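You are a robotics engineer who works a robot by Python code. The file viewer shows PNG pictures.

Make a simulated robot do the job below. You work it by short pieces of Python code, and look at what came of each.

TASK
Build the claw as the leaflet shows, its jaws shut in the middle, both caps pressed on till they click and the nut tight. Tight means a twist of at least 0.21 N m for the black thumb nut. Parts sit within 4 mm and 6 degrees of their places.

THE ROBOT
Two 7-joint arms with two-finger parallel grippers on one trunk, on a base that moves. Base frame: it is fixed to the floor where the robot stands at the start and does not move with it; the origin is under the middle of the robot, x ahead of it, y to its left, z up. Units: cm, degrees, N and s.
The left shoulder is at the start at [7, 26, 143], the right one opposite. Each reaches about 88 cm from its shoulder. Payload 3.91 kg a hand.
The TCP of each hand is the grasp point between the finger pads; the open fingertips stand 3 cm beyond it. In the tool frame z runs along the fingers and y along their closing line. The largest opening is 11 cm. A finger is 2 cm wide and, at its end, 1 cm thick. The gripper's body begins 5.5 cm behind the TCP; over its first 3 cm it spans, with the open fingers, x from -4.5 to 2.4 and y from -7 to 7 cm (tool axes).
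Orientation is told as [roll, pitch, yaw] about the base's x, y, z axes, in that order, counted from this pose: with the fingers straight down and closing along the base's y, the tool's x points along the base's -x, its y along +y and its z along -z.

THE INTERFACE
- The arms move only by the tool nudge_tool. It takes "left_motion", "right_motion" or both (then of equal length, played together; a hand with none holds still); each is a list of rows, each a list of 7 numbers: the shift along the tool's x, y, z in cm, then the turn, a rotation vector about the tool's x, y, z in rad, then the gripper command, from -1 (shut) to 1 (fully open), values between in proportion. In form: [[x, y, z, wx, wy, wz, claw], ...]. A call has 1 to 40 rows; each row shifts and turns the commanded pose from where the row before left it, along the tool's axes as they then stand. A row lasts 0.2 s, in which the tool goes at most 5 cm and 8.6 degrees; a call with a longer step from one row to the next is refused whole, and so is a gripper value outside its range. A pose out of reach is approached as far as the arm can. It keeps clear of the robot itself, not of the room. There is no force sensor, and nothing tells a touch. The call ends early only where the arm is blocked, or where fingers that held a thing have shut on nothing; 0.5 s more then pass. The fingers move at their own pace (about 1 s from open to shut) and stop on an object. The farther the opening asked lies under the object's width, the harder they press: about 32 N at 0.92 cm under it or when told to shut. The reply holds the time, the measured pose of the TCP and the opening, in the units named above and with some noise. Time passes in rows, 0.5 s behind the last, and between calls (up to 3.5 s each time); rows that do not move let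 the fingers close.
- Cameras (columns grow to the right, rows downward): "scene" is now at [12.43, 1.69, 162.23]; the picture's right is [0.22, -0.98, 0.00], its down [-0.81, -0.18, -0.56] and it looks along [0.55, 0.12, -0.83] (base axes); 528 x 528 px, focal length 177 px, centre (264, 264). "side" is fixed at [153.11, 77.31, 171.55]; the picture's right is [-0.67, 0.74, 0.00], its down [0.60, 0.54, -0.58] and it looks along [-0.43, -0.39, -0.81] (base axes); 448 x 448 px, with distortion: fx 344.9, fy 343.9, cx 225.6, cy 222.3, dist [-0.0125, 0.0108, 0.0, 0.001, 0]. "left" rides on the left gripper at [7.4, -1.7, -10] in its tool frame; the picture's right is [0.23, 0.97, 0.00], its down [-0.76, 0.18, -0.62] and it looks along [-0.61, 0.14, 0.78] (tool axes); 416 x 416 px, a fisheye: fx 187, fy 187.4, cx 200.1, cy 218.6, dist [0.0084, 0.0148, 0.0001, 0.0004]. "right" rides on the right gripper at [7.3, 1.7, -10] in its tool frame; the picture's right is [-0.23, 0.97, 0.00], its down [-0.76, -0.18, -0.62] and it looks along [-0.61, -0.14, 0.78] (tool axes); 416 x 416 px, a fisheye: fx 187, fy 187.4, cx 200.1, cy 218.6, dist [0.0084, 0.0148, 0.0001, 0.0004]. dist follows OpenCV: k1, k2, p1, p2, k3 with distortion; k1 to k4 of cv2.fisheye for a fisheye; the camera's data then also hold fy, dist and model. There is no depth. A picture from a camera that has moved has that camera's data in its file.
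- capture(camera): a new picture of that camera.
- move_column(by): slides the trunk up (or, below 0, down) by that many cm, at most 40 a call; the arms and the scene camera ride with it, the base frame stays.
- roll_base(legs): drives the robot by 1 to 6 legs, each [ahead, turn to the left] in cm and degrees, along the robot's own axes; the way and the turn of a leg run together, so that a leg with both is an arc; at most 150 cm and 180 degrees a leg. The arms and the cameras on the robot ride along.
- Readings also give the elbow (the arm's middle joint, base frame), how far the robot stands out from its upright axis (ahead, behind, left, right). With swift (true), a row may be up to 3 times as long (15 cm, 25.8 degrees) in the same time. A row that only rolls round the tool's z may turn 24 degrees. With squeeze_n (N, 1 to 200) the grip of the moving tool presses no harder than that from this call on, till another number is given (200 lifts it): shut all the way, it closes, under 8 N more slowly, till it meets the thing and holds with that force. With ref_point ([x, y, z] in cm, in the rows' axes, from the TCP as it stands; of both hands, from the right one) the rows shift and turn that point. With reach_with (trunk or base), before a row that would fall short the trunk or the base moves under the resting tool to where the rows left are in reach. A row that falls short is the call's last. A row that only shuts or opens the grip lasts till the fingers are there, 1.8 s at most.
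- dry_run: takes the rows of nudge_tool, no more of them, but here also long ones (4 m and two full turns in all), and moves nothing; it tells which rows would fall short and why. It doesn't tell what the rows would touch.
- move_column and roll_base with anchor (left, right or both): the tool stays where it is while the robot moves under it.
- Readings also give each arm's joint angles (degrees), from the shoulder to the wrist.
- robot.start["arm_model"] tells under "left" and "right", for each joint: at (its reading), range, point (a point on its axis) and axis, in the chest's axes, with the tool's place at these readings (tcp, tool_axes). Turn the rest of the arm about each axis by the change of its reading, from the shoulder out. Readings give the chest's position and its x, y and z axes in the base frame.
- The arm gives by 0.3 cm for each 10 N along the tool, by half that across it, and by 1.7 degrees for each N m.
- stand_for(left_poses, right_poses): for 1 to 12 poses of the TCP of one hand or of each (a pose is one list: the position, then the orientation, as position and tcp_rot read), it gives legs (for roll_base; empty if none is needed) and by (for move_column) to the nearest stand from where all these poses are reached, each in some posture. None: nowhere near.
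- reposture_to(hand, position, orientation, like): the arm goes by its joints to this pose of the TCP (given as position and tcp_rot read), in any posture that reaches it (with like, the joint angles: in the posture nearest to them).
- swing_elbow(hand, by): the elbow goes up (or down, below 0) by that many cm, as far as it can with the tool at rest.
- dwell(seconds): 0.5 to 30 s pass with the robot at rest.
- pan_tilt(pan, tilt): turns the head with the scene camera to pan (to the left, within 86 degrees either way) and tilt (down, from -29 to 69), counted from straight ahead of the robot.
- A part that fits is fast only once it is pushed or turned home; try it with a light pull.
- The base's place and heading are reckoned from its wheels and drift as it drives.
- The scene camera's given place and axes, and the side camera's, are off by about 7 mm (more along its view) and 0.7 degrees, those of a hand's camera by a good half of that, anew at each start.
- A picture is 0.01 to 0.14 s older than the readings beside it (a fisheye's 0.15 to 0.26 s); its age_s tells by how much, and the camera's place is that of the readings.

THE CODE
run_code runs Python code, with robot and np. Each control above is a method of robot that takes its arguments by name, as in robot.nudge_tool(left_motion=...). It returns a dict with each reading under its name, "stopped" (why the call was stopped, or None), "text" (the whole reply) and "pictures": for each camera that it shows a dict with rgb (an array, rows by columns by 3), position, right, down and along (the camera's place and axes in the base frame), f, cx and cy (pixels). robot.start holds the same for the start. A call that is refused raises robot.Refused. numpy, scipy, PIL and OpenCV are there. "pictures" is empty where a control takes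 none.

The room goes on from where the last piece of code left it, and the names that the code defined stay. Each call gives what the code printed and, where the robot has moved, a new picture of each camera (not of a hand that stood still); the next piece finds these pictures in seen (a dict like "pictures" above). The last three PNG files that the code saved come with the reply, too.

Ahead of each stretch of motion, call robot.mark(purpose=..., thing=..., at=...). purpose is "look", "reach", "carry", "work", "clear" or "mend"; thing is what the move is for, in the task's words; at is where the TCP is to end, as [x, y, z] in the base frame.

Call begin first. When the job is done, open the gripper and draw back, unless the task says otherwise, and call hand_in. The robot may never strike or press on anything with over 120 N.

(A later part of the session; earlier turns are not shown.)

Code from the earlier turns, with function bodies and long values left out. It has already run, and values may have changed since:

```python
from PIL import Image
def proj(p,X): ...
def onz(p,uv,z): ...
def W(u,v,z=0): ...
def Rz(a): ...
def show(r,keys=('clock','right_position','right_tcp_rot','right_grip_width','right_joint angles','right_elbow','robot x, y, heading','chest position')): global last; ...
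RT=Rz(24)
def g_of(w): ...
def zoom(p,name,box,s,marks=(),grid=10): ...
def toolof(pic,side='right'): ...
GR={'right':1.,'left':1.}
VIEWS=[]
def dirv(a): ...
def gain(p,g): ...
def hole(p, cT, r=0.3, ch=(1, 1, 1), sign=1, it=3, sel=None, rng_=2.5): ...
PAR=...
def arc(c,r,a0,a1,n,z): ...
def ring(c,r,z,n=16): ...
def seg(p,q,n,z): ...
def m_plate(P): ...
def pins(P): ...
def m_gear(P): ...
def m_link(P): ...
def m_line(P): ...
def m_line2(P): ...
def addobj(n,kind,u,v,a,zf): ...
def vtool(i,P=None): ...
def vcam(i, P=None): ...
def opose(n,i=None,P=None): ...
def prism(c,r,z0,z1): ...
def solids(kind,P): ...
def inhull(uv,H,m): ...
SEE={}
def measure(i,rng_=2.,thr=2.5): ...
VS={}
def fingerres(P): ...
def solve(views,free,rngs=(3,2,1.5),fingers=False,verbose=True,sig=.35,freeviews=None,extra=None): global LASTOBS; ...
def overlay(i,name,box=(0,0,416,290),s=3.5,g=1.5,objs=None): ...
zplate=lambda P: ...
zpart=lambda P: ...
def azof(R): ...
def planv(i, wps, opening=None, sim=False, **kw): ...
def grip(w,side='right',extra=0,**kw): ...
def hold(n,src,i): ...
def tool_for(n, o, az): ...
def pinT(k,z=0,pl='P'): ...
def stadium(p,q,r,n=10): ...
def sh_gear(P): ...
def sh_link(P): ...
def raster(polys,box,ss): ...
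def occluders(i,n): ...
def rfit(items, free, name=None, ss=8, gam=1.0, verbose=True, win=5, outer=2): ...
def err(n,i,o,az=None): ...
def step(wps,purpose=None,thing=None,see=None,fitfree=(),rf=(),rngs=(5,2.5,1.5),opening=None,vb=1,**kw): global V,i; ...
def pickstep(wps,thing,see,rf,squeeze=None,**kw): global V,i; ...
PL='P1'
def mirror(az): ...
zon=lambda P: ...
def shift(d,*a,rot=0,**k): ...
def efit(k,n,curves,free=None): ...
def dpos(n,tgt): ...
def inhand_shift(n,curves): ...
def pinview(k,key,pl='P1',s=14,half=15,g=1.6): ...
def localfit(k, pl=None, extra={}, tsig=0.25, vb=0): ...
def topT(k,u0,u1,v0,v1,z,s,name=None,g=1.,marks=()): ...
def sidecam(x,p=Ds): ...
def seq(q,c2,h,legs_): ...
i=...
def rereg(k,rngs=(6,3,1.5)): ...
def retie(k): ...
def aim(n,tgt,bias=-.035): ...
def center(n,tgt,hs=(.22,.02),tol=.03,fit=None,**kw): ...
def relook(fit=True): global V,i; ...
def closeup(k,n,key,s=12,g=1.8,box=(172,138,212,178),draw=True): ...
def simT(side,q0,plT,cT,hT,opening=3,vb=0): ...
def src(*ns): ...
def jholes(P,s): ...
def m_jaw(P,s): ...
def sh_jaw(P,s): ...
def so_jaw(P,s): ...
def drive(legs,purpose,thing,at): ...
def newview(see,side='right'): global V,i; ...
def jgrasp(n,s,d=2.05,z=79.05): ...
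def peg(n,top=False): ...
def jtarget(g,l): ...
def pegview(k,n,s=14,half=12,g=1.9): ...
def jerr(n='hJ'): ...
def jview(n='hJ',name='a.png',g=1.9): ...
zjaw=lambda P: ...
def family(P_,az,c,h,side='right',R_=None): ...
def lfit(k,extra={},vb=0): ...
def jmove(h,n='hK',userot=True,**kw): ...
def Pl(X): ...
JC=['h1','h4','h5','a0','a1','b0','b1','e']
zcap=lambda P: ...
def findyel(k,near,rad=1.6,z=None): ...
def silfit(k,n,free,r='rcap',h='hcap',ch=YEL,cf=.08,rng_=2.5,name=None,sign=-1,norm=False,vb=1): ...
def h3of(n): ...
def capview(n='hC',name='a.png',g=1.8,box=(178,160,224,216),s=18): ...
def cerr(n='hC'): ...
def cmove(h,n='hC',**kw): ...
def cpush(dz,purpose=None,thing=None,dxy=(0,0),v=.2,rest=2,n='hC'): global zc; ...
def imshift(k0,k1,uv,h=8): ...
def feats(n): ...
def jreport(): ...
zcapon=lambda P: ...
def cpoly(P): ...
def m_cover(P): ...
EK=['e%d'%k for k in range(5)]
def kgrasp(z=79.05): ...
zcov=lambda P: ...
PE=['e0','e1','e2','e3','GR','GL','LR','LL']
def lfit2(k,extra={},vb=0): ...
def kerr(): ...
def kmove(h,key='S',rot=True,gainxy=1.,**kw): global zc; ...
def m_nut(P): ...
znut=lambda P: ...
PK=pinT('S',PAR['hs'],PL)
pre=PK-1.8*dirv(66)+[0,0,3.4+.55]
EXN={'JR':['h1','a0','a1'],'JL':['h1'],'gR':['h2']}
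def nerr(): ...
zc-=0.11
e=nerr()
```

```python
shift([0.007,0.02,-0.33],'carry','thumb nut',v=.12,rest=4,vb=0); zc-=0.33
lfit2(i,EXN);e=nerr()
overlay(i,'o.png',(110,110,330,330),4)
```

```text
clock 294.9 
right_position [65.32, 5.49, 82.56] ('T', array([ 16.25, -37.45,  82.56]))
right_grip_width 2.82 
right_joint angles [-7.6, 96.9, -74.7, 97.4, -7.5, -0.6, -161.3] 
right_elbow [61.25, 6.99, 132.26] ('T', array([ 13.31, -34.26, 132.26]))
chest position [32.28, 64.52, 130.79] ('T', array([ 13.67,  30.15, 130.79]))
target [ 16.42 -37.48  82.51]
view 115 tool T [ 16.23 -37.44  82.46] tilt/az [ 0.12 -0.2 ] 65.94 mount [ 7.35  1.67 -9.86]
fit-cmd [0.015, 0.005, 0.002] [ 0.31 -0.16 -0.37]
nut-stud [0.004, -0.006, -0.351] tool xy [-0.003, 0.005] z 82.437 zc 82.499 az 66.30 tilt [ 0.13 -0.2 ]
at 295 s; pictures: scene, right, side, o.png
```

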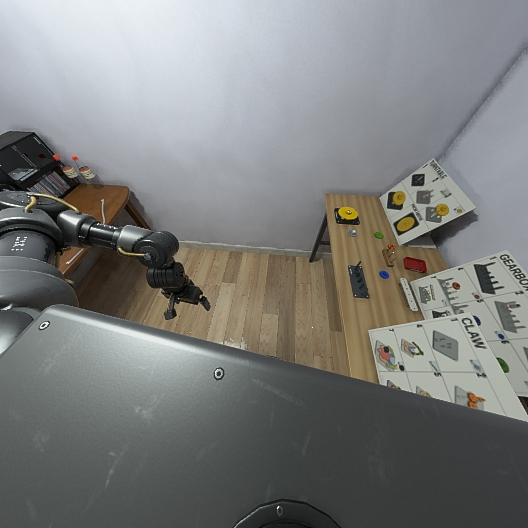

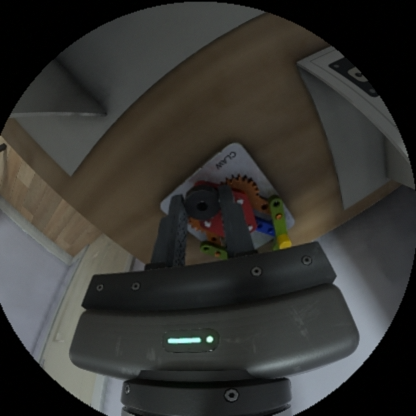

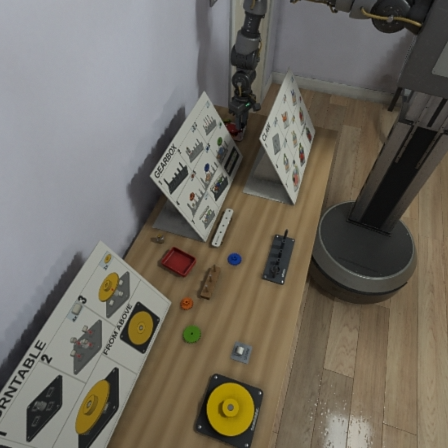

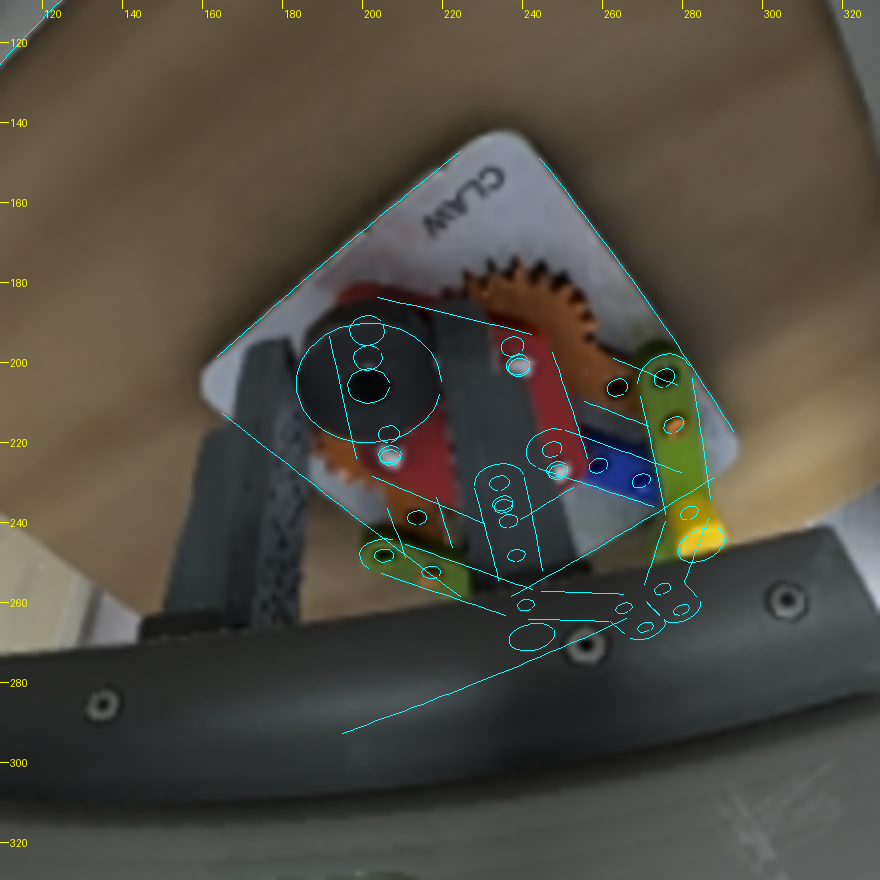

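```python
shift([0.0,0.0,-0.4],'carry','thumb nut',v=.12,rest=4,vb=0); zc-=0.4
lfit2(i,EXN);e=nerr()
overlay(i,'o.png',(110,110,330,330),4)
```

```text
clock 296.8 
right_position [65.25, 5.41, 82.17] ('T', array([ 16.15, -37.48,  82.17]))
right_grip_width 2.82 
right_joint angles [-7.7, 96.3, -74.7, 96.8, -7.4, -0.5, -161.5] 
right_elbow [60.98, 6.95, 132.04] ('T', array([ 13.05, -34.17, 132.04]))
chest position [32.28, 64.54, 130.79] ('T', array([ 13.68,  30.17, 130.79]))
target [ 16.43 -37.48  82.04]
view 116 tool T [ 16.18 -37.42  82.17] tilt/az [ 0.16 -0.04] 65.92 mount [ 7.39  1.7  -9.98]
fit-cmd [-0.055, -0.052, 0.124] [ 0.62 -0.46 -0.31]
nut-stud [-0.016, -0.047, -0.729] tool xy [-0.05, 0.002] z 82.060 zc 82.099 az 65.90 tilt [ 0.18 -0.04]
at 297 s; pictures: scene, right, side, o.png
```

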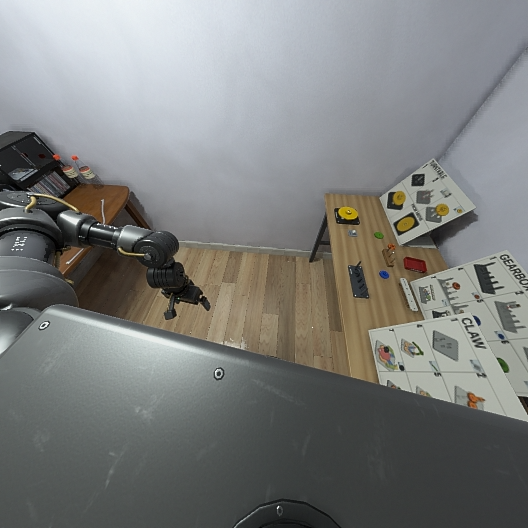

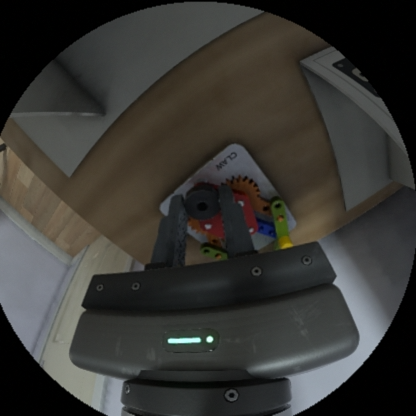

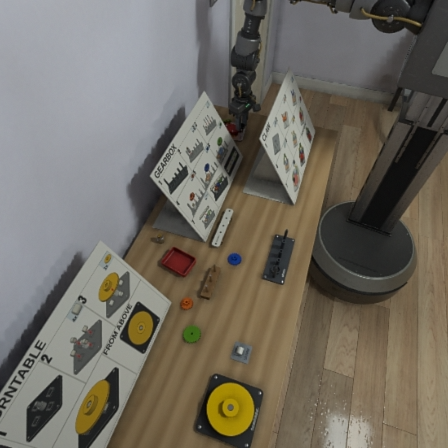

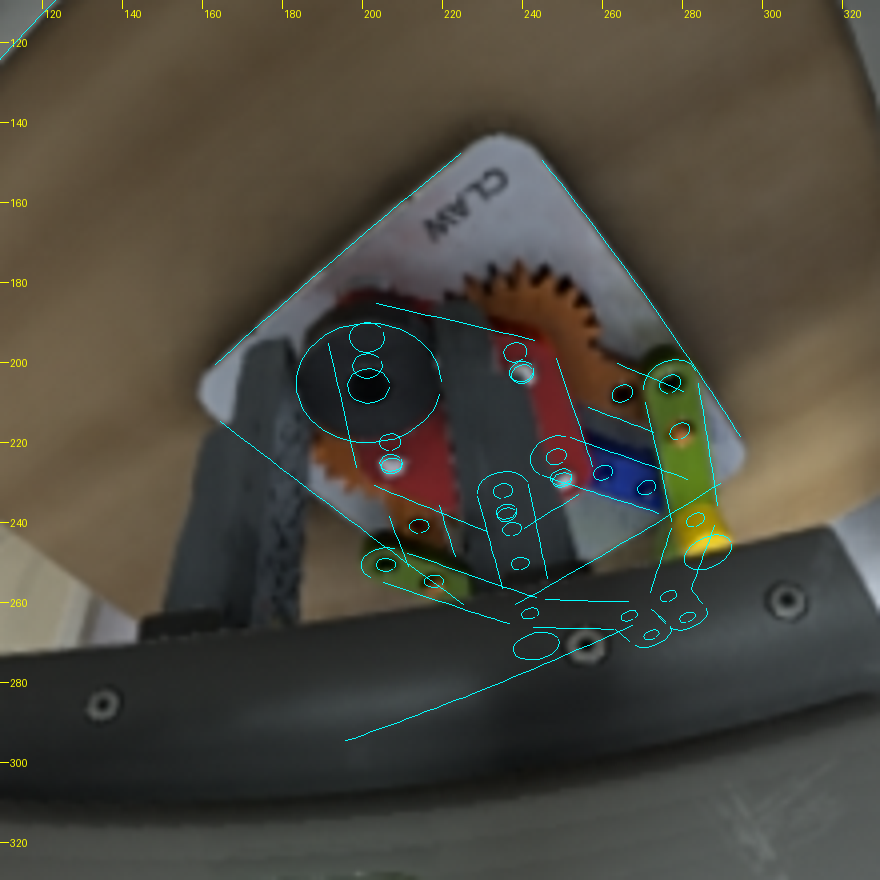

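```python
shift([0.0,0.02,-0.38],'carry','thumb nut',v=.12,rest=4,vb=0); zc-=0.38
lfit2(i,EXN);e=nerr()
overlay(i,'o.png',(110,110,330,330),4)
```

```text
clock 298.7 
right_position [65.26, 5.41, 82.16] ('T', array([ 16.16, -37.49,  82.16]))
right_grip_width 2.82 
right_joint angles [-7.6, 96.2, -74.4, 96.4, -8.0, -0.3, -161.5] 
right_elbow [61.41, 6.84, 131.63] ('T', array([ 13.38, -34.46, 131.63]))
chest position [32.13, 64.63, 130.82] ('T', array([ 13.58,  30.32, 130.82]))
target [ 16.4  -37.51  81.68]
view 117 tool T [ 16.25 -37.53  82.07] tilt/az [ 0.07 -0.18] 66.02 mount [ 7.35  1.77 -9.88]
fit-cmd [-0.036, -0.028, 0.487] [ 0.5  -0.33  0.1 ]
nut-stud [-0.029, -0.059, -0.749] tool xy [-0.064, -0.005] z 82.039 zc 81.719 az 66.00 tilt [ 0.09 -0.17]
at 299 s; pictures: scene, side, o.png
```

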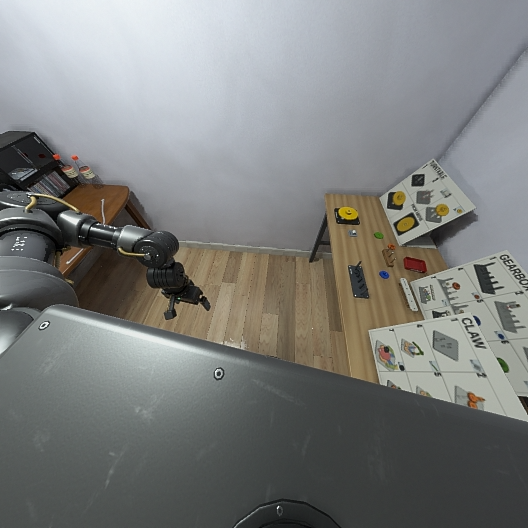

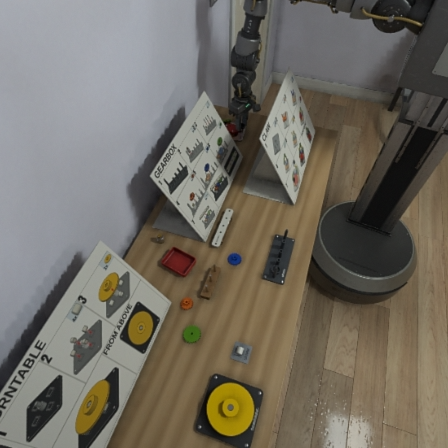

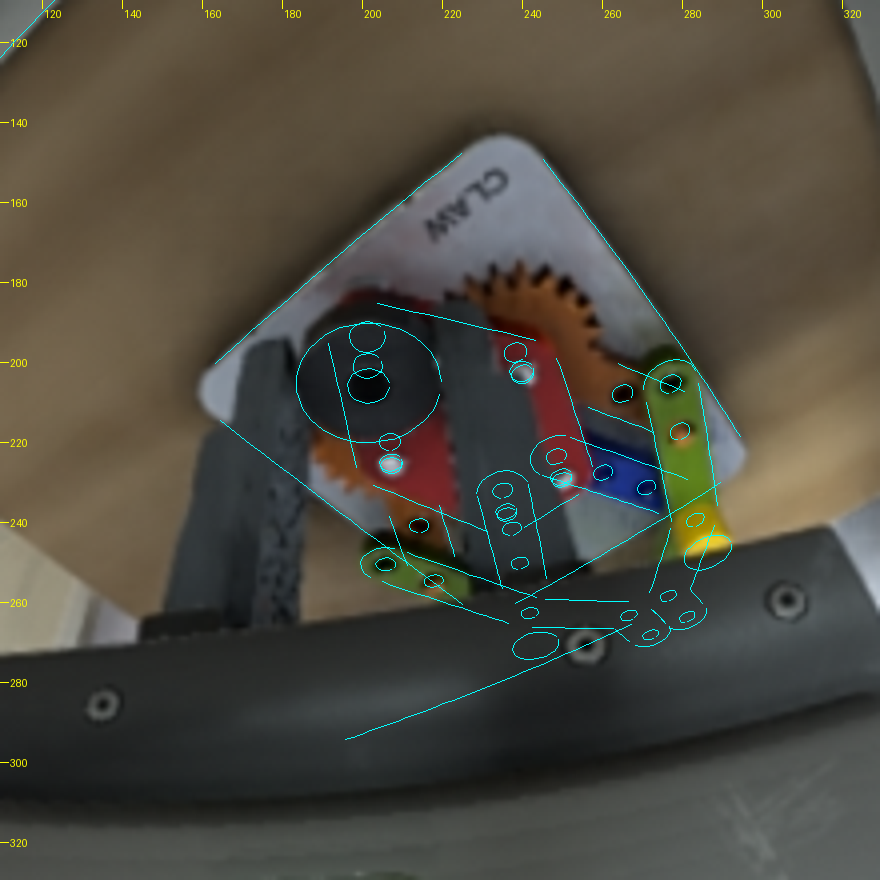

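```python
azc=66.05
def turn(deg,dz=0.,rate=15.,dxy=(0,0),rest=2,g=None,purpose='work',thing='thumb nut'):
    global azc,zc
    p,Rt=vtool(i);ref=Rt.T@(opose('hN',i)[0]-p);ref[2]=0
    n=max(1,int(np.ceil(abs(deg)/rate)));g=GR['right'] if g is None else g
    rows=[];R=Rt
    for k in range(n):
        d=R.T@np.r_[dxy,0]/n
        rows.append([float(d[0]),float(d[1]),dz/n,0,0,float(np.radians(deg/n)),g]);R=Rz(-deg/n)@R
    rows+=[[0,0,0,0,0,0,g]]*rest
    robot.mark(purpose=purpose,thing=thing,at=W(p[0],p[1],p[2]-dz).round(1).tolist())
    r=robot.nudge_tool(right_motion=rows,ref_point=ref.round(3).tolist());azc-=deg;zc-=dz
    show(r,('clock','right_position','right_grip_width','right_joint angles','right_elbow'));print(r['stopped']);newview(SEE[i]);return r
def tfit(k):
    # tool against the static table, then the plate against that
    sv=SEE[k];keep={n:PAR[PL+n] for n in('_u','_v','_a')}
    SEE[k]={n:(None if n in('st','tb') else PE if n==PL else []) for n in sv};VS[k]=(.12,.12,.1,.15,.15,.4)
    sd=solve([k],[PL],rngs=(5,2.5,1.5),verbose=0);p,R=vtool(k);out={n:PAR[PL+n] for n in keep}
    print('tool',p.round(3).tolist(),'az %.2f azc %.2f lag %.2f (sd %.2f)'%(azof(R),(azc+180)%360-180,(azof(R)-azc+180)%360-180,sd['v%d_5'%k]),'z-zc %.3f'%(p[2]-zc),'plate',{n:round(v,3) for n,v in out.items()})
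    for n in keep: PAR[PL+n]=keep[n]
    SEE[k]=sv;return out
for k in (114,115,116,117): tfit(k)
lfit2(i,EXN)
turn(120,.08,15,dxy=(0.02,0.04));tfit(i);lfit2(i,EXN);nerr()
overlay(i,'o.png',(90,80,330,320),4)
```

```text
tool [16.335, -37.435, 82.825] az 66.03 azc 66.05 lag -0.02 (sd 0.09) z-zc 1.106 plate {'_u': 16.582, '_v': -40.513, '_a': 4.919}
tool [16.235, -37.406, 82.424] az 66.01 azc 66.05 lag -0.04 (sd 0.09) z-zc 0.706 plate {'_u': 16.462, '_v': -40.512, '_a': 5.077}
tool [16.184, -37.424, 82.039] az 66.05 azc 66.05 lag -0.00 (sd 0.09) z-zc 0.321 plate {'_u': 16.466, '_v': -40.471, '_a': 5.217}
tool [16.254, -37.427, 82.046] az 66.05 azc 66.05 lag -0.00 (sd 0.09) z-zc 0.327 plate {'_u': 16.539, '_v': -40.472, '_a': 5.151}
clock 300.8 
right_position [65.29, 5.58, 82.07] ('T', array([ 16.26, -37.35,  82.07]))
right_grip_width 2.82 
right_joint angles [-3.3, 95.9, -77.9, 96.3, -8.9, -0.2, -41.9] 
right_elbow [60.96, 6.77, 131.82] ('T', array([ 12.95, -34.32, 131.82]))
None
view 118 tool T [ 16.33 -37.38  81.95] tilt/az [-0.17 -0.03] -54.05 mount [ 7.39  1.67 -9.84]
tool [16.326, -37.447, 82.017] az -53.66 azc -53.95 lag 0.29 (sd 0.31) z-zc 0.378 plate {'_u': 16.588, '_v': -40.586, '_a': 4.434}
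nut-stud [-0.014, 0.08, -0.719] tool xy [-0.072, -0.039] z 82.069 zc 81.639 az -52.88 tilt [-0.16 -0.06]
at 301 s; pictures: scene, right, side, o.png
```

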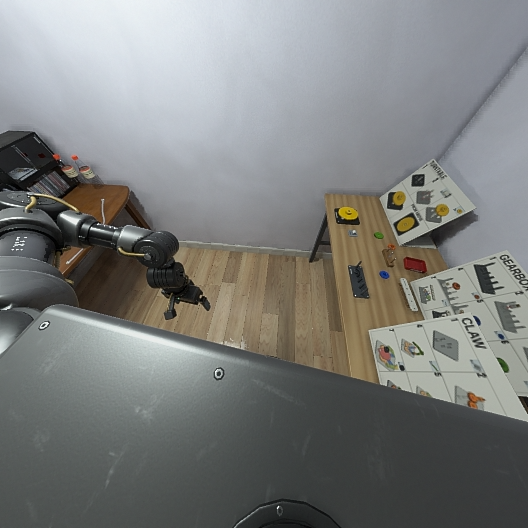

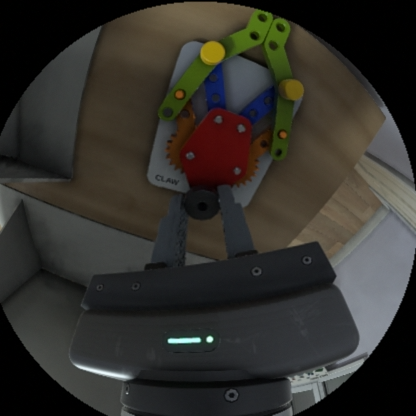

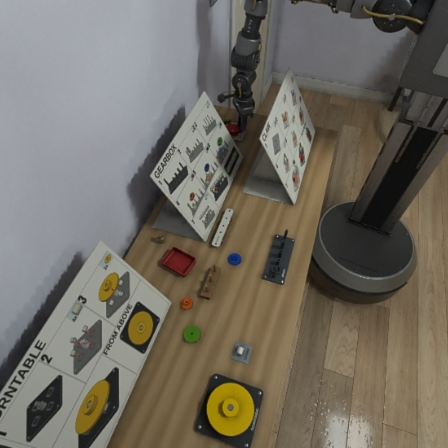

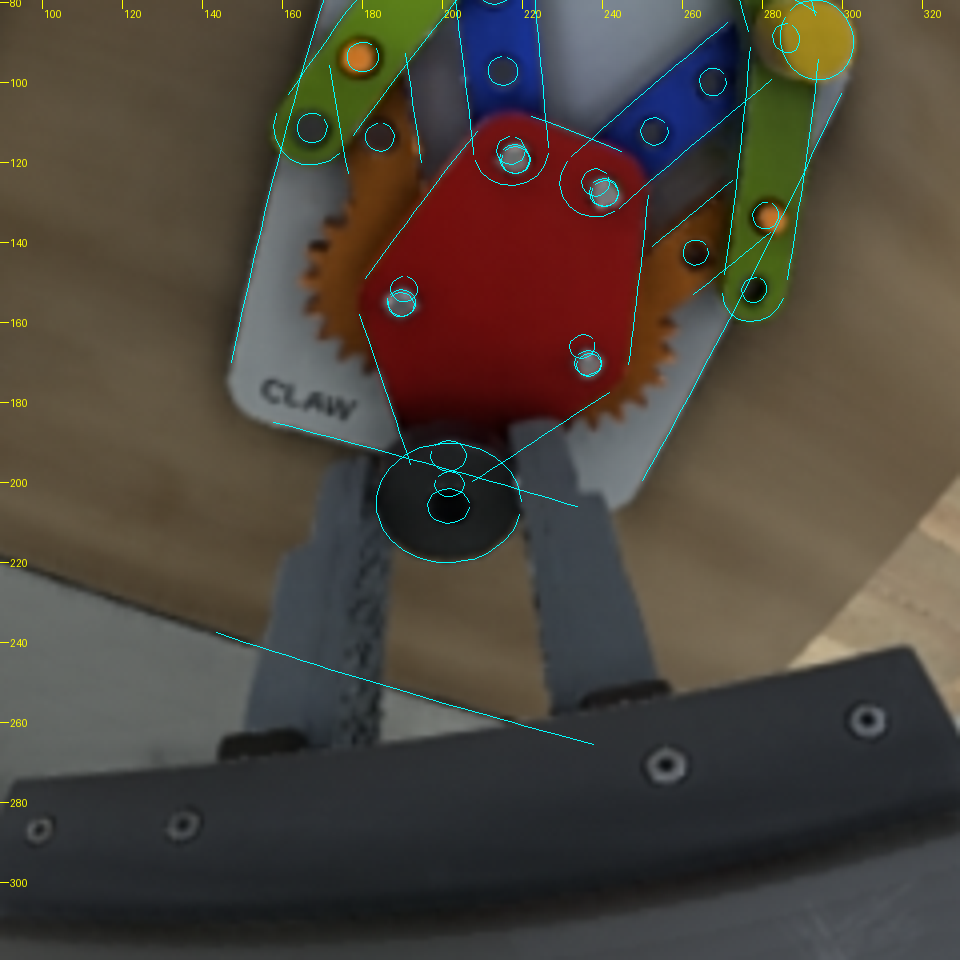

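```python
efit(i,'JL',JC);efit(i,'JR',JC);jreport()
turn(120,.08,15);tfit(i);lfit2(i,EXN);nerr()
overlay(i,'o.png',(40,40,340,340),3)
```

```text
JL_u=12.906(0.006) JL_v=-45.276(0.007) JL_a=-65.631(0.070)
v 118 [ 0.06 -0.11  0.12 -0.03 -0.01  1.16]  JL.h1:16,-0.13/0.43 JL.h4:16,-0.43/0.25 JL.h5:12,-0.47/0.26 JL.a0:15,-0.11/0.22 JL.a1:15,0.11/0.30 JL.b0:9,-0.26/0.17 JL.b1:9,0.22/0.29 JL.e:9,0.09/0.11
rms 0.364
JR_u=21.178(0.005) JR_v=-44.547(0.008) JR_a=-103.555(0.070)
v 118 [ 0.06 -0.11  0.12 -0.03 -0.01  1.16]  JR.h1:16,-0.67/0.12 JR.h4:16,-0.21/0.14 JR.h5:6,-0.56/0.07 JR.a0:16,0.12/0.19 JR.a1:16,0.24/0.16 JR.b0:10,0.29/0.23 JR.b1:9,-0.17/0.34 JR.e:9,0.17/0.21
rms 0.392
JL [[-4.7, -2.81], [-4.18, -4.33], [-3.01, -7.71], [-0.76, -10.34], [-0.73, -11.96]] theta link 26.2 gear 26.5 yaw 19.1
JR [[4.65, -2.84], [4.13, -4.36], [2.97, -7.75], [0.74, -10.39], [0.71, -12.01]] theta link 25.6 gear 25.8 yaw -18.8
clock 302.9 
right_position [65.33, 5.67, 81.87] ('T', array([ 16.34, -37.29,  81.87]))
right_grip_width 2.82 
right_joint angles [0.8, 95.8, -81.4, 96.4, -9.4, -0.5, 77.5] 
right_elbow [61.03, 7.0, 131.55] ('T', array([ 13.11, -34.15, 131.55]))
None
view 119 tool T [ 16.38 -37.38  82.12] tilt/az [ 0.04 -0.06] -173.74 mount [  7.33   1.6  -10.19]
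tool [16.38, -37.461, 81.932] az -172.92 azc -173.95 lag 1.03 (sd 0.10) z-zc 0.373 plate {'_u': 16.614, '_v': -40.545, '_a': 5.564}
nut-stud [0.072, -0.019, -0.864] tool xy [-0.068, -0.027] z 81.925 zc 81.559 az -173.07 tilt [ 0.03 -0.05]
at 303 s; pictures: scene, right, side, o.png
```

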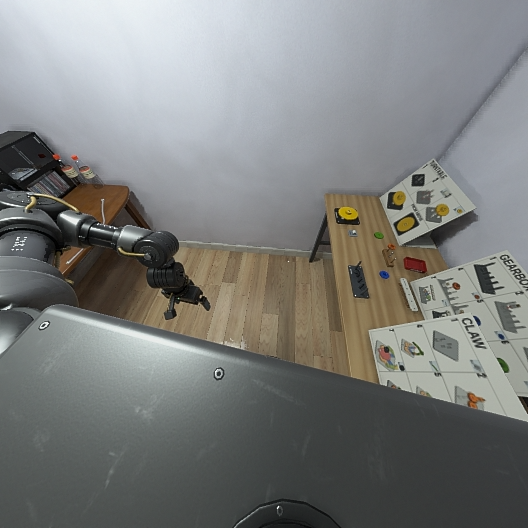

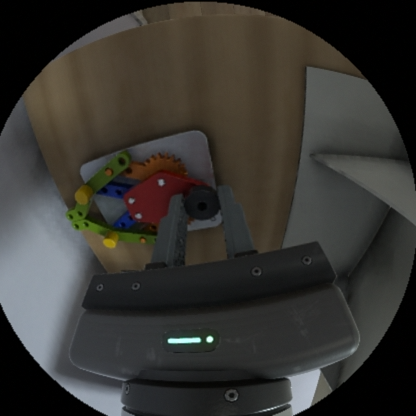

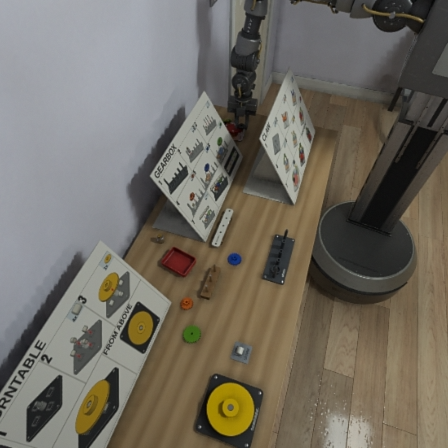

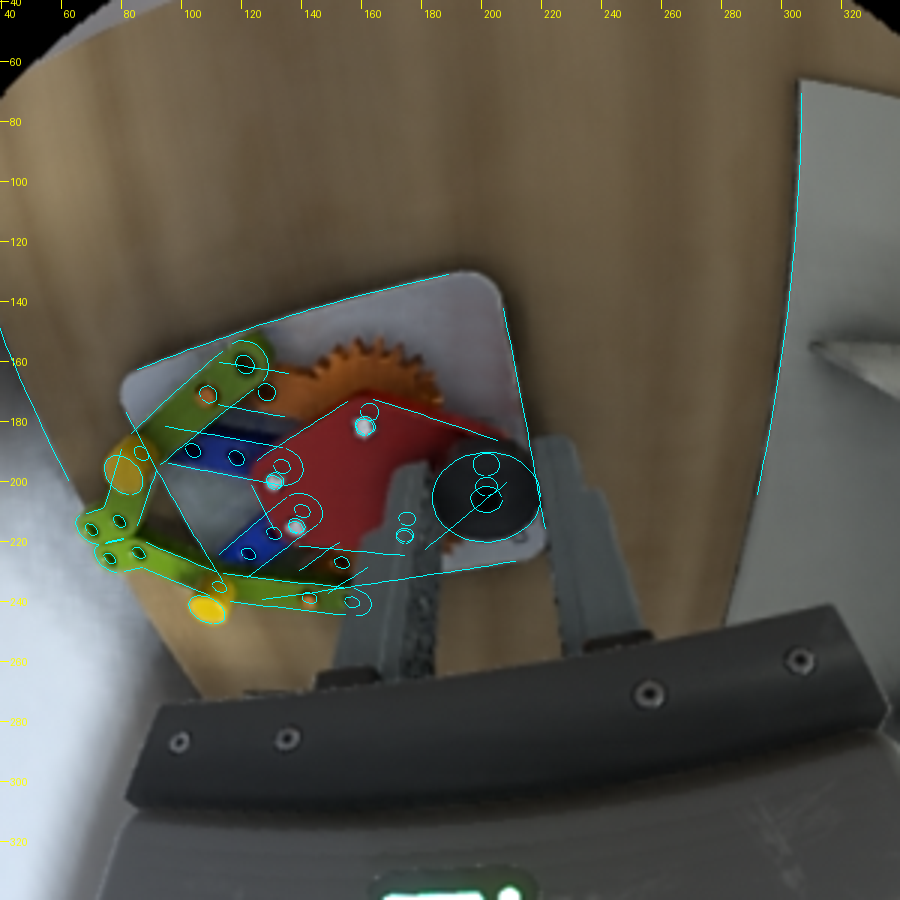

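```python
turn(60,.04,15,rest=0);o=tfit(i);lfit2(i,EXN);nerr()
if abs(o['_a']-5.27)<1.5:
    turn(30,.02,15,rest=1);o=tfit(i);lfit2(i,EXN);nerr()
overlay(i,'o.png',(40,40,340,340),3)
```

```text
clock 304.1 
right_position [65.39, 5.48, 81.98] ('T', array([ 16.31, -37.49,  81.98]))
right_grip_width 2.82 
right_joint angles [2.8, 95.8, -83.0, 96.4, -9.7, -0.8, 137.4] 
right_elbow [60.64, 6.64, 131.71] ('T', array([ 12.6 , -34.29, 131.71]))
None
view 120 tool T [ 16.4  -37.44  81.91] tilt/az [-0.04 -0.33] 126.32 mount [ 7.3   1.77 -9.91]
tool [16.394, -37.386, 81.866] az 129.33 azc 126.05 lag 3.28 (sd 0.08) z-zc 0.347 plate {'_u': 16.622, '_v': -40.456, '_a': 5.112}
nut-stud [0.02, -0.071, -0.878] tool xy [-0.064, -0.026] z 81.910 zc 81.519 az 129.63 tilt [-0.02 -0.34]
clock 304.9 
right_position [65.36, 5.45, 81.97] ('T', array([ 16.27, -37.5 ,  81.97]))
right_grip_width 2.82 
right_joint angles [3.8, 95.8, -83.8, 96.5, -10.0, -1.1, 167.2] 
right_elbow [60.79, 6.84, 131.47] ('T', array([ 12.83, -34.18, 131.47]))
None
view 121 tool T [ 16.22 -37.48  81.97] tilt/az [-0.11 -0.44] 96.33 mount [ 7.34  1.63 -9.99]
tool [16.223, -37.446, 81.884] az 98.88 azc 96.05 lag 2.83 (sd 0.08) z-zc 0.386 plate {'_u': 16.476, '_v': -40.489, '_a': 5.087}
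nut-stud [0.008, -0.075, -0.913] tool xy [-0.069, -0.002] z 81.875 zc 81.499 az 99.14 tilt [-0.09 -0.43]
at 305 s; pictures: scene, right, side, o.png
```

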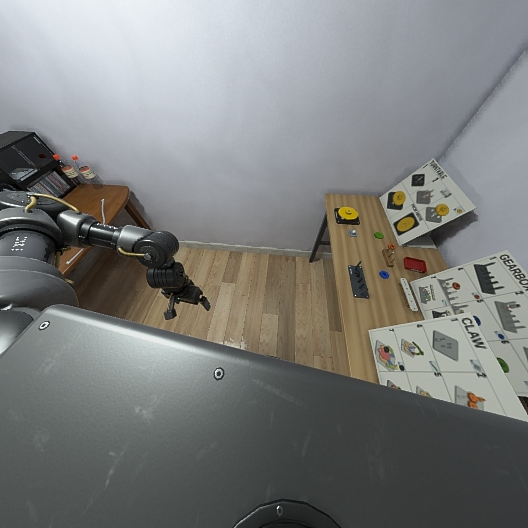

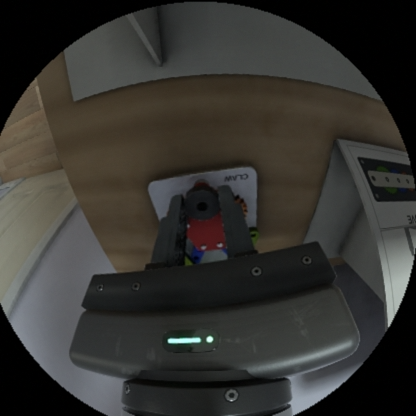

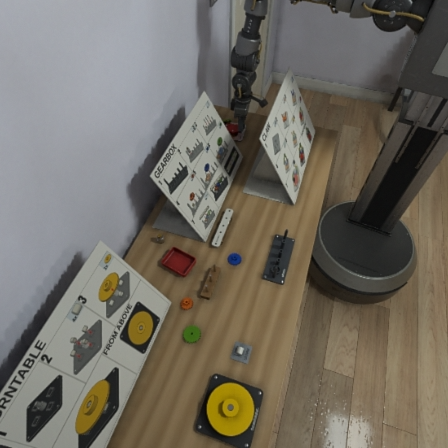

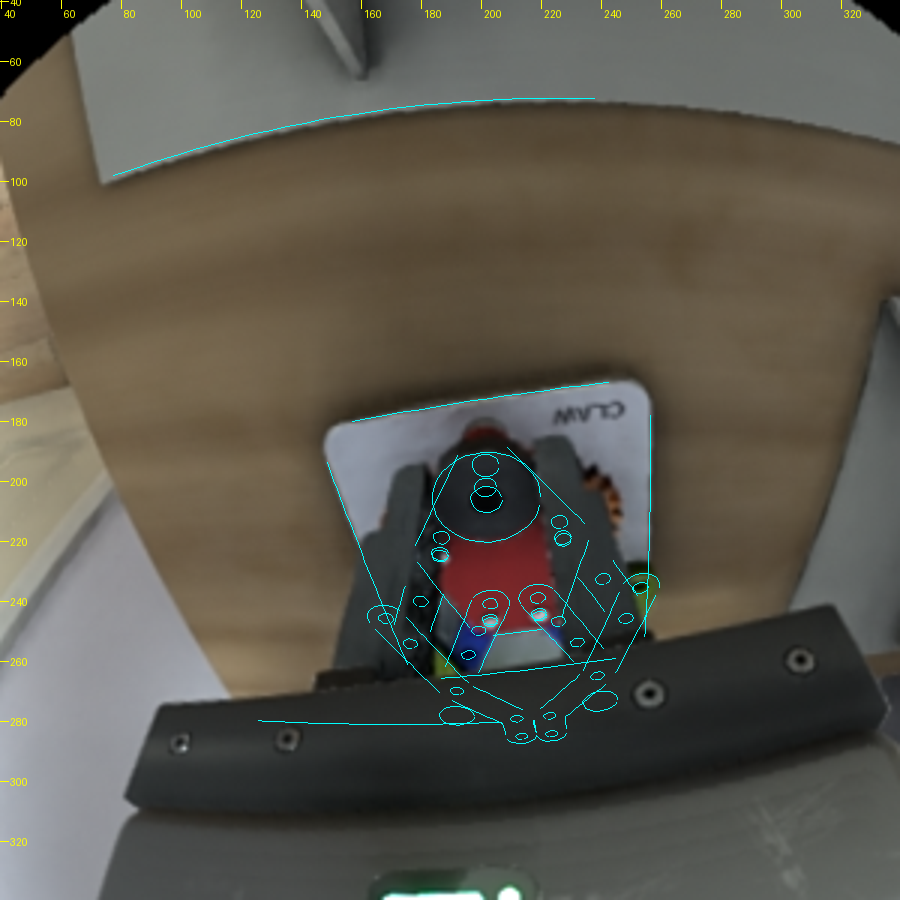

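```python
newview(SEE[i]);o=tfit(i);lfit2(i,EXN);nerr()
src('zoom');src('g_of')
print(last.keys())
```

```text
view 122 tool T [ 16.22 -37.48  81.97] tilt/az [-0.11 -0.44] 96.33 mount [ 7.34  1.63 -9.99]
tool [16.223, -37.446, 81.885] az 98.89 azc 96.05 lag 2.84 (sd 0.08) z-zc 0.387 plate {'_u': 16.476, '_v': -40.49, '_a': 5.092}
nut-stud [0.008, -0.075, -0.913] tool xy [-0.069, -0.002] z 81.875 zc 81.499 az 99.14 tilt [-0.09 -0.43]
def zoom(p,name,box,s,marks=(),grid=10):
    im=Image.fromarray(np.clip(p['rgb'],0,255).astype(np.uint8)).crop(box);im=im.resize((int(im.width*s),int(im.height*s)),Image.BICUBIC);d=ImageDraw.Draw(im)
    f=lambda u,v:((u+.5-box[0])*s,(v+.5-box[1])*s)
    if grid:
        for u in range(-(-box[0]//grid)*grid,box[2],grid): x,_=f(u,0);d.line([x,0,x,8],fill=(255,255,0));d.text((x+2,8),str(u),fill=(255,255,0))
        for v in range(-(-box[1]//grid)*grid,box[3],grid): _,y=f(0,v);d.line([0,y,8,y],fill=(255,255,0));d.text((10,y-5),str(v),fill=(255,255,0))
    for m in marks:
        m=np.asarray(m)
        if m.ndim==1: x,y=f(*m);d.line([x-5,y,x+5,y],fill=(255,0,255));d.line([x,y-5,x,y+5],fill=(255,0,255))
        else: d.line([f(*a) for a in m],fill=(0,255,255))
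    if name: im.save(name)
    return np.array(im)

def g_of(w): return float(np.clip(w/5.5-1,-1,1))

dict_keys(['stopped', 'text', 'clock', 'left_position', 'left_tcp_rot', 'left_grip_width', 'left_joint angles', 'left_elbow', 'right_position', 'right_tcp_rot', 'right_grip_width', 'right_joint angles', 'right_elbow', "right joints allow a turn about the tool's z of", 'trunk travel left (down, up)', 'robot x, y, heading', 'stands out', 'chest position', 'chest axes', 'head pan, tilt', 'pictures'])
at 305 s; pictures: none, as the robot has not moved
```

```python
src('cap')
print({k:v for k,v in seen['right'].items() if k!='rgb'})
r=robot.capture(camera='right');print(r['text'][:1500]);print({k:v for k,v in r['pictures']['right'].items() if k!='rgb'})
a=zoom(seen['right'],None,(120,130,300,280),4);b=zoom(VIEWS[122],None,(120,130,300,280),4)
Image.fromarray(np.hstack([a,b])).save('o.png')
```

```text
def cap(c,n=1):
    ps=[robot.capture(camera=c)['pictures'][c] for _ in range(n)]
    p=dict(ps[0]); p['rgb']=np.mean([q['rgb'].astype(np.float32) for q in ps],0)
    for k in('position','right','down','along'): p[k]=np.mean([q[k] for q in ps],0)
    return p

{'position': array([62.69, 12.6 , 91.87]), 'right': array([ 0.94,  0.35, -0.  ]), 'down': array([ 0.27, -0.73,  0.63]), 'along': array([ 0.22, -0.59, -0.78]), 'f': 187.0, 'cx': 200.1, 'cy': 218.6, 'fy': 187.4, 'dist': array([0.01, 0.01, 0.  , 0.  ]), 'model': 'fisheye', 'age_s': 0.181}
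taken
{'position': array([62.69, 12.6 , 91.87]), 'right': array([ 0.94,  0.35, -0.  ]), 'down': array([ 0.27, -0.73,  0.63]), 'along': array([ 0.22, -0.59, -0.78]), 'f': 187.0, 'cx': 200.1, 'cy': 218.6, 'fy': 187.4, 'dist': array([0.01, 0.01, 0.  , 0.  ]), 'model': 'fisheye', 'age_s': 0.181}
at 305 s; pictures: o.png
```

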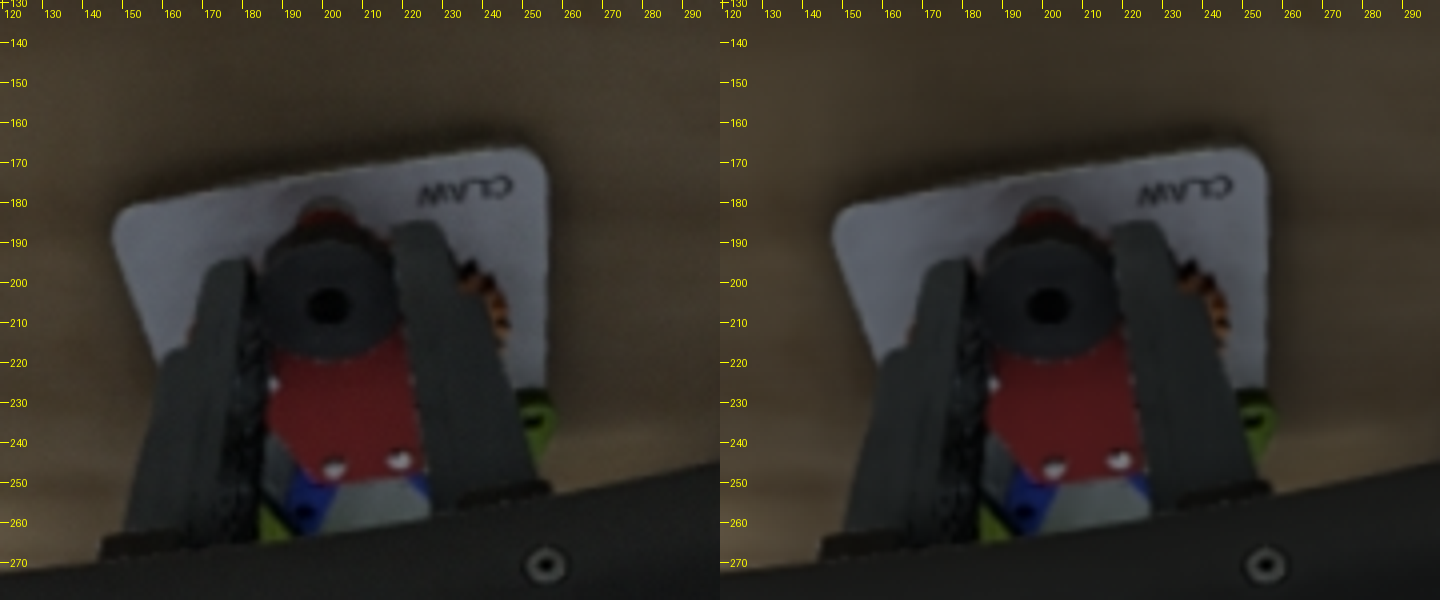

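```python
def regrip(back,up,w=4.2):
    global azc,zc
    p,Rt=vtool(i);g=g_of(w);n=int(np.ceil(back/23.8))
    rows=[[0,0,-up,0,0,0,-1.],[0,0,0,0,0,0,g]]+[[0,0,0,0,0,-float(np.radians(back/n)),g]]*n+[[0,0,0,0,0,0,g]]*2+[[0,0,0,0,0,0,-1.]]*3
    robot.mark(purpose='work',thing='thumb nut',at=W(*p).round(1).tolist())
    r=robot.nudge_tool(right_motion=rows);azc+=back;zc+=up
    show(r,('clock','right_position','right_grip_width','right_joint angles','right_elbow'));print(r['stopped']);newview(SEE[i]);return r
regrip(330,.36);o=tfit(i);lfit2(i,EXN);nerr()
overlay(i,'o.png',(110,110,330,330),4)
```

```text
clock 309.7 
right_position [65.32, 5.51, 81.98] ('T', array([ 16.26, -37.43,  81.98]))
right_grip_width 2.79 
right_joint angles [-9.3, 96.1, -73.0, 96.5, -7.6, -0.5, -161.5] 
right_elbow [61.38, 6.89, 131.73] ('T', array([ 13.38, -34.41, 131.73]))
None
view 123 tool T [ 16.19 -37.41  81.88] tilt/az [ 0.01 -0.13] 65.98 mount [ 7.33  1.65 -9.86]
tool [16.197, -37.371, 81.803] az 66.13 azc 66.05 lag 0.08 (sd 0.09) z-zc -0.056 plate {'_u': 16.439, '_v': -40.472, '_a': 5.207}
nut-stud [-0.004, 0.006, -0.957] tool xy [0.006, -0.007] z 81.832 zc 81.859 az 66.24 tilt [ 0.01 -0.13]
at 310 s; pictures: scene, right, side, o.png
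```

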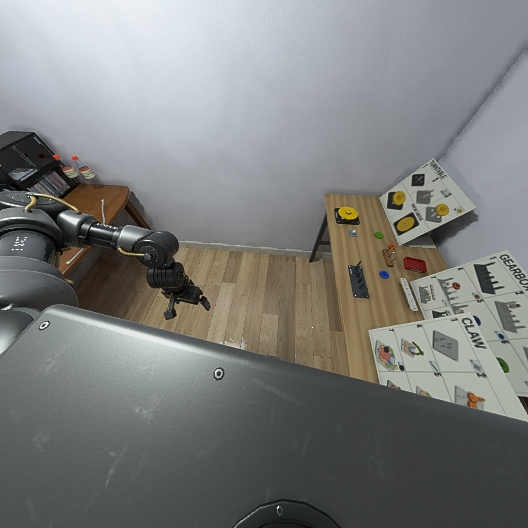

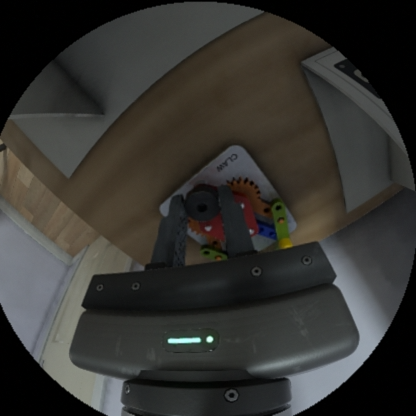

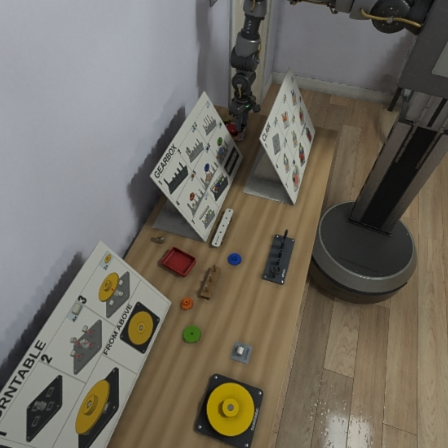

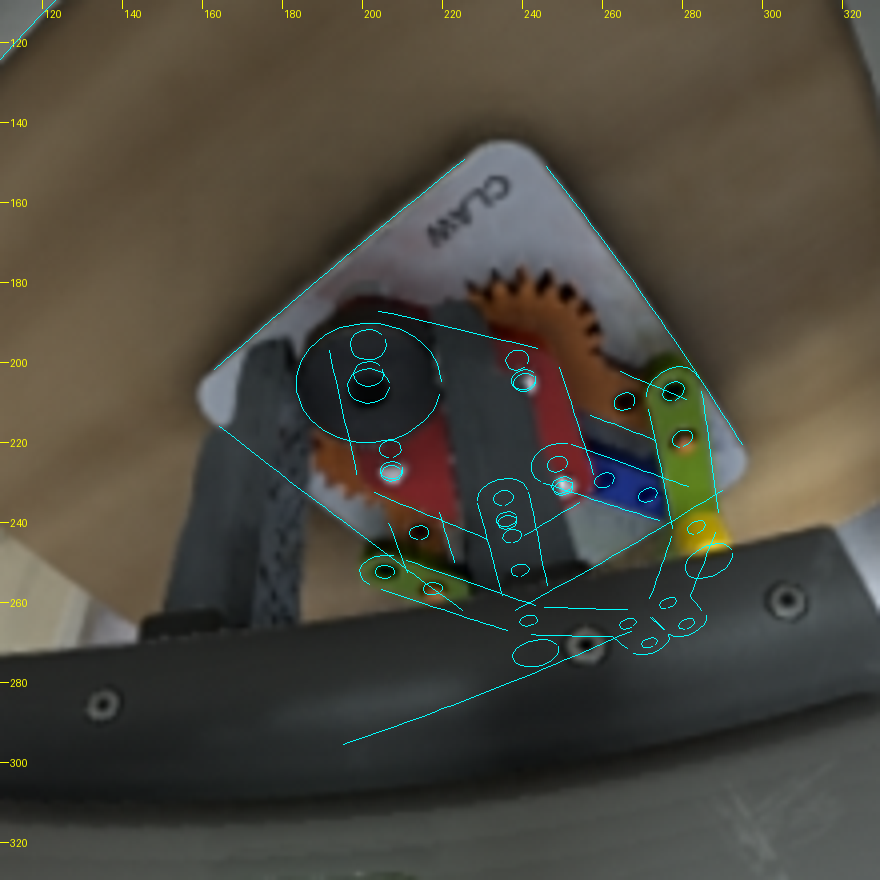

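```python
def tfit2(k,lag0=2.5):
    sv=SEE[k];keep={n:PAR[PL+n] for n in('_u','_v','_a')}
    SEE[k]={n:(None if n in('st','tb') else PE if n==PL else []) for n in sv};VS[k]=(.12,.12,.1,.15,.15,4.);PAR['v%d_5'%k]=lag0
    sd=solve([k],[PL],rngs=(5,2.5,1.5),verbose=0);p,R=vtool(k);out={n:PAR[PL+n] for n in keep}
    out['n']=sum(len(o[3]) for o in LASTOBS if o[1]==PL);out['rel']=(azof(R)-azc+180)%360-180-(out['_a']-5.2)
    ra=azof(RT.T@toolof(VIEWS[k],'right')[1]);out['rlag']=(ra-azc+180)%360-180
    print('   azc %.1f vis lag %.2f (sd %.2f) read lag %.2f rel %.2f'%((azc+180)%360-180,(azof(R)-azc+180)%360-180,sd['v%d_5'%k],out['rlag'],out['rel']),'z %.3f z-zc %.3f'%(p[2],p[2]-zc),'plate',{n:round(v,2) for n,v in out.items()})
    for n in keep: PAR[PL+n]=keep[n]
    SEE[k]=sv;return out
PAR['hN_u']=-.02;PAR['hN_v']=.03
tot=330
for k,(dg,dz) in enumerate([(45,.45),(30,.02),(30,.02),(30,.02),(30,.02)]):
    turn(dg,dz,15,rest=0);tot+=dg;o=tfit2(i)
    if o['rel']>5 or o['n']<40 or o['rlag']>1 or abs(last['right_grip_width']-2.8)>.05: break
print(tot);lfit2(i,EXN);nerr();overlay(i,'o.png',(40,0,380,340),3)
```

```text
clock 310.8 
right_position [65.31, 5.53, 81.96] ('T', array([ 16.26, -37.4 ,  81.96]))
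right_grip_width 2.79 
right_joint angles [-7.5, 95.8, -74.4, 96.2, -8.1, -0.4, -116.7] 
right_elbow [61.47, 7.28, 131.48] ('T', array([ 13.63, -34.1 , 131.48]))
None
view 124 tool T [ 16.3  -37.47  81.76] tilt/az [-0.05  0.01] 21.02 mount [ 7.37  1.8  -9.75]
   azc 21.1 vis lag 0.92 (sd 0.13) read lag -0.03 rel 0.81 z 81.753 z-zc 0.344 plate {'_u': 16.54, '_v': -40.51, '_a': 5.31, 'n': 104, 'rel': np.float64(0.81), 'rlag': np.float64(-0.03)}
clock 311.7 
right_position [65.3, 5.54, 81.95] ('T', array([ 16.25, -37.39,  81.95]))
right_grip_width 2.79 
right_joint angles [-6.5, 95.7, -75.3, 96.1, -8.2, -0.3, -86.9] 
right_elbow [61.28, 7.04, 131.71] ('T', array([ 13.36, -34.23, 131.71]))
None
view 125 tool T [ 16.37 -37.33  81.86] tilt/az [-0.06 -0.05] -8.88 mount [ 7.42  1.65 -9.89]
   azc -8.9 vis lag 3.67 (sd 0.15) read lag 0.07 rel 3.54 z 81.778 z-zc 0.389 plate {'_u': 16.61, '_v': -40.54, '_a': 5.33, 'n': 109, 'rel': np.float64(3.54), 'rlag': np.float64(0.07)}
clock 312.4 
right_position [65.3, 5.55, 81.94] ('T', array([ 16.26, -37.38,  81.94]))
right_grip_width 2.79 
right_joint angles [-5.5, 95.7, -76.2, 96.1, -8.2, -0.2, -56.7] 
right_elbow [60.94, 6.67, 131.66] ('T', array([ 12.88, -34.4 , 131.66]))
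None
view 126 tool T [ 16.35 -37.42  81.86] tilt/az [ 0.01 -0.03] -39.04 mount [ 7.43  1.67 -9.88]
   azc -38.9 vis lag 3.49 (sd 0.14) read lag -0.09 rel 4.07 z 81.810 z-zc 0.441 plate {'_u': 16.57, '_v': -40.59, '_a': 4.62, 'n': 121, 'rel': np.float64(4.07), 'rlag': np.float64(-0.09)}
clock 313.2 
right_position [65.31, 5.56, 81.93] ('T', array([ 16.27, -37.38,  81.93]))
right_grip_width 2.79 
right_joint angles [-4.5, 95.6, -77.0, 96.0, -8.5, -0.1, -26.7] 
right_elbow [60.96, 6.72, 131.78] ('T', array([ 12.93, -34.37, 131.78]))
None
view 127 tool T [ 16.32 -37.34  81.82] tilt/az [0.03 0.07] -69.15 mount [ 7.33  1.65 -9.84]
   azc -68.9 vis lag 3.71 (sd 0.79) read lag -0.20 rel 3.49 z 81.795 z-zc 0.447 plate {'_u': 16.61, '_v': -40.54, '_a': 5.42, 'n': 114, 'rel': np.float64(3.49), 'rlag': np.float64(-0.2)}
clock 314.0 
right_position [65.31, 5.63, 81.81] ('T', array([ 16.3 , -37.32,  81.81]))
right_grip_width 2.79 
right_joint angles [-3.5, 95.6, -77.9, 96.1, -8.5, -0.3, 3.0] 
right_elbow [60.96, 6.72, 131.78] ('T', array([ 12.93, -34.37, 131.78]))
None
view 128 tool T [ 16.19 -37.33  81.94] tilt/az [-0.   -0.03] -98.94 mount [  7.38   1.81 -10.08]
   azc -98.9 vis lag 3.13 (sd 0.23) read lag 0.01 rel 3.44 z 81.806 z-zc 0.477 plate {'_u': 16.47, '_v': -40.58, '_a': 4.88, 'n': 118, 'rel': np.float64(3.44), 'rlag': np.float64(0.01)}
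495
nut-stud [0.005, -0.027, -0.962] tool xy [0.025, -0.007] z 81.827 zc 81.329 az -95.44 tilt [-0.01 -0.06]
at 314 s; pictures: scene, right, side, o.png
```

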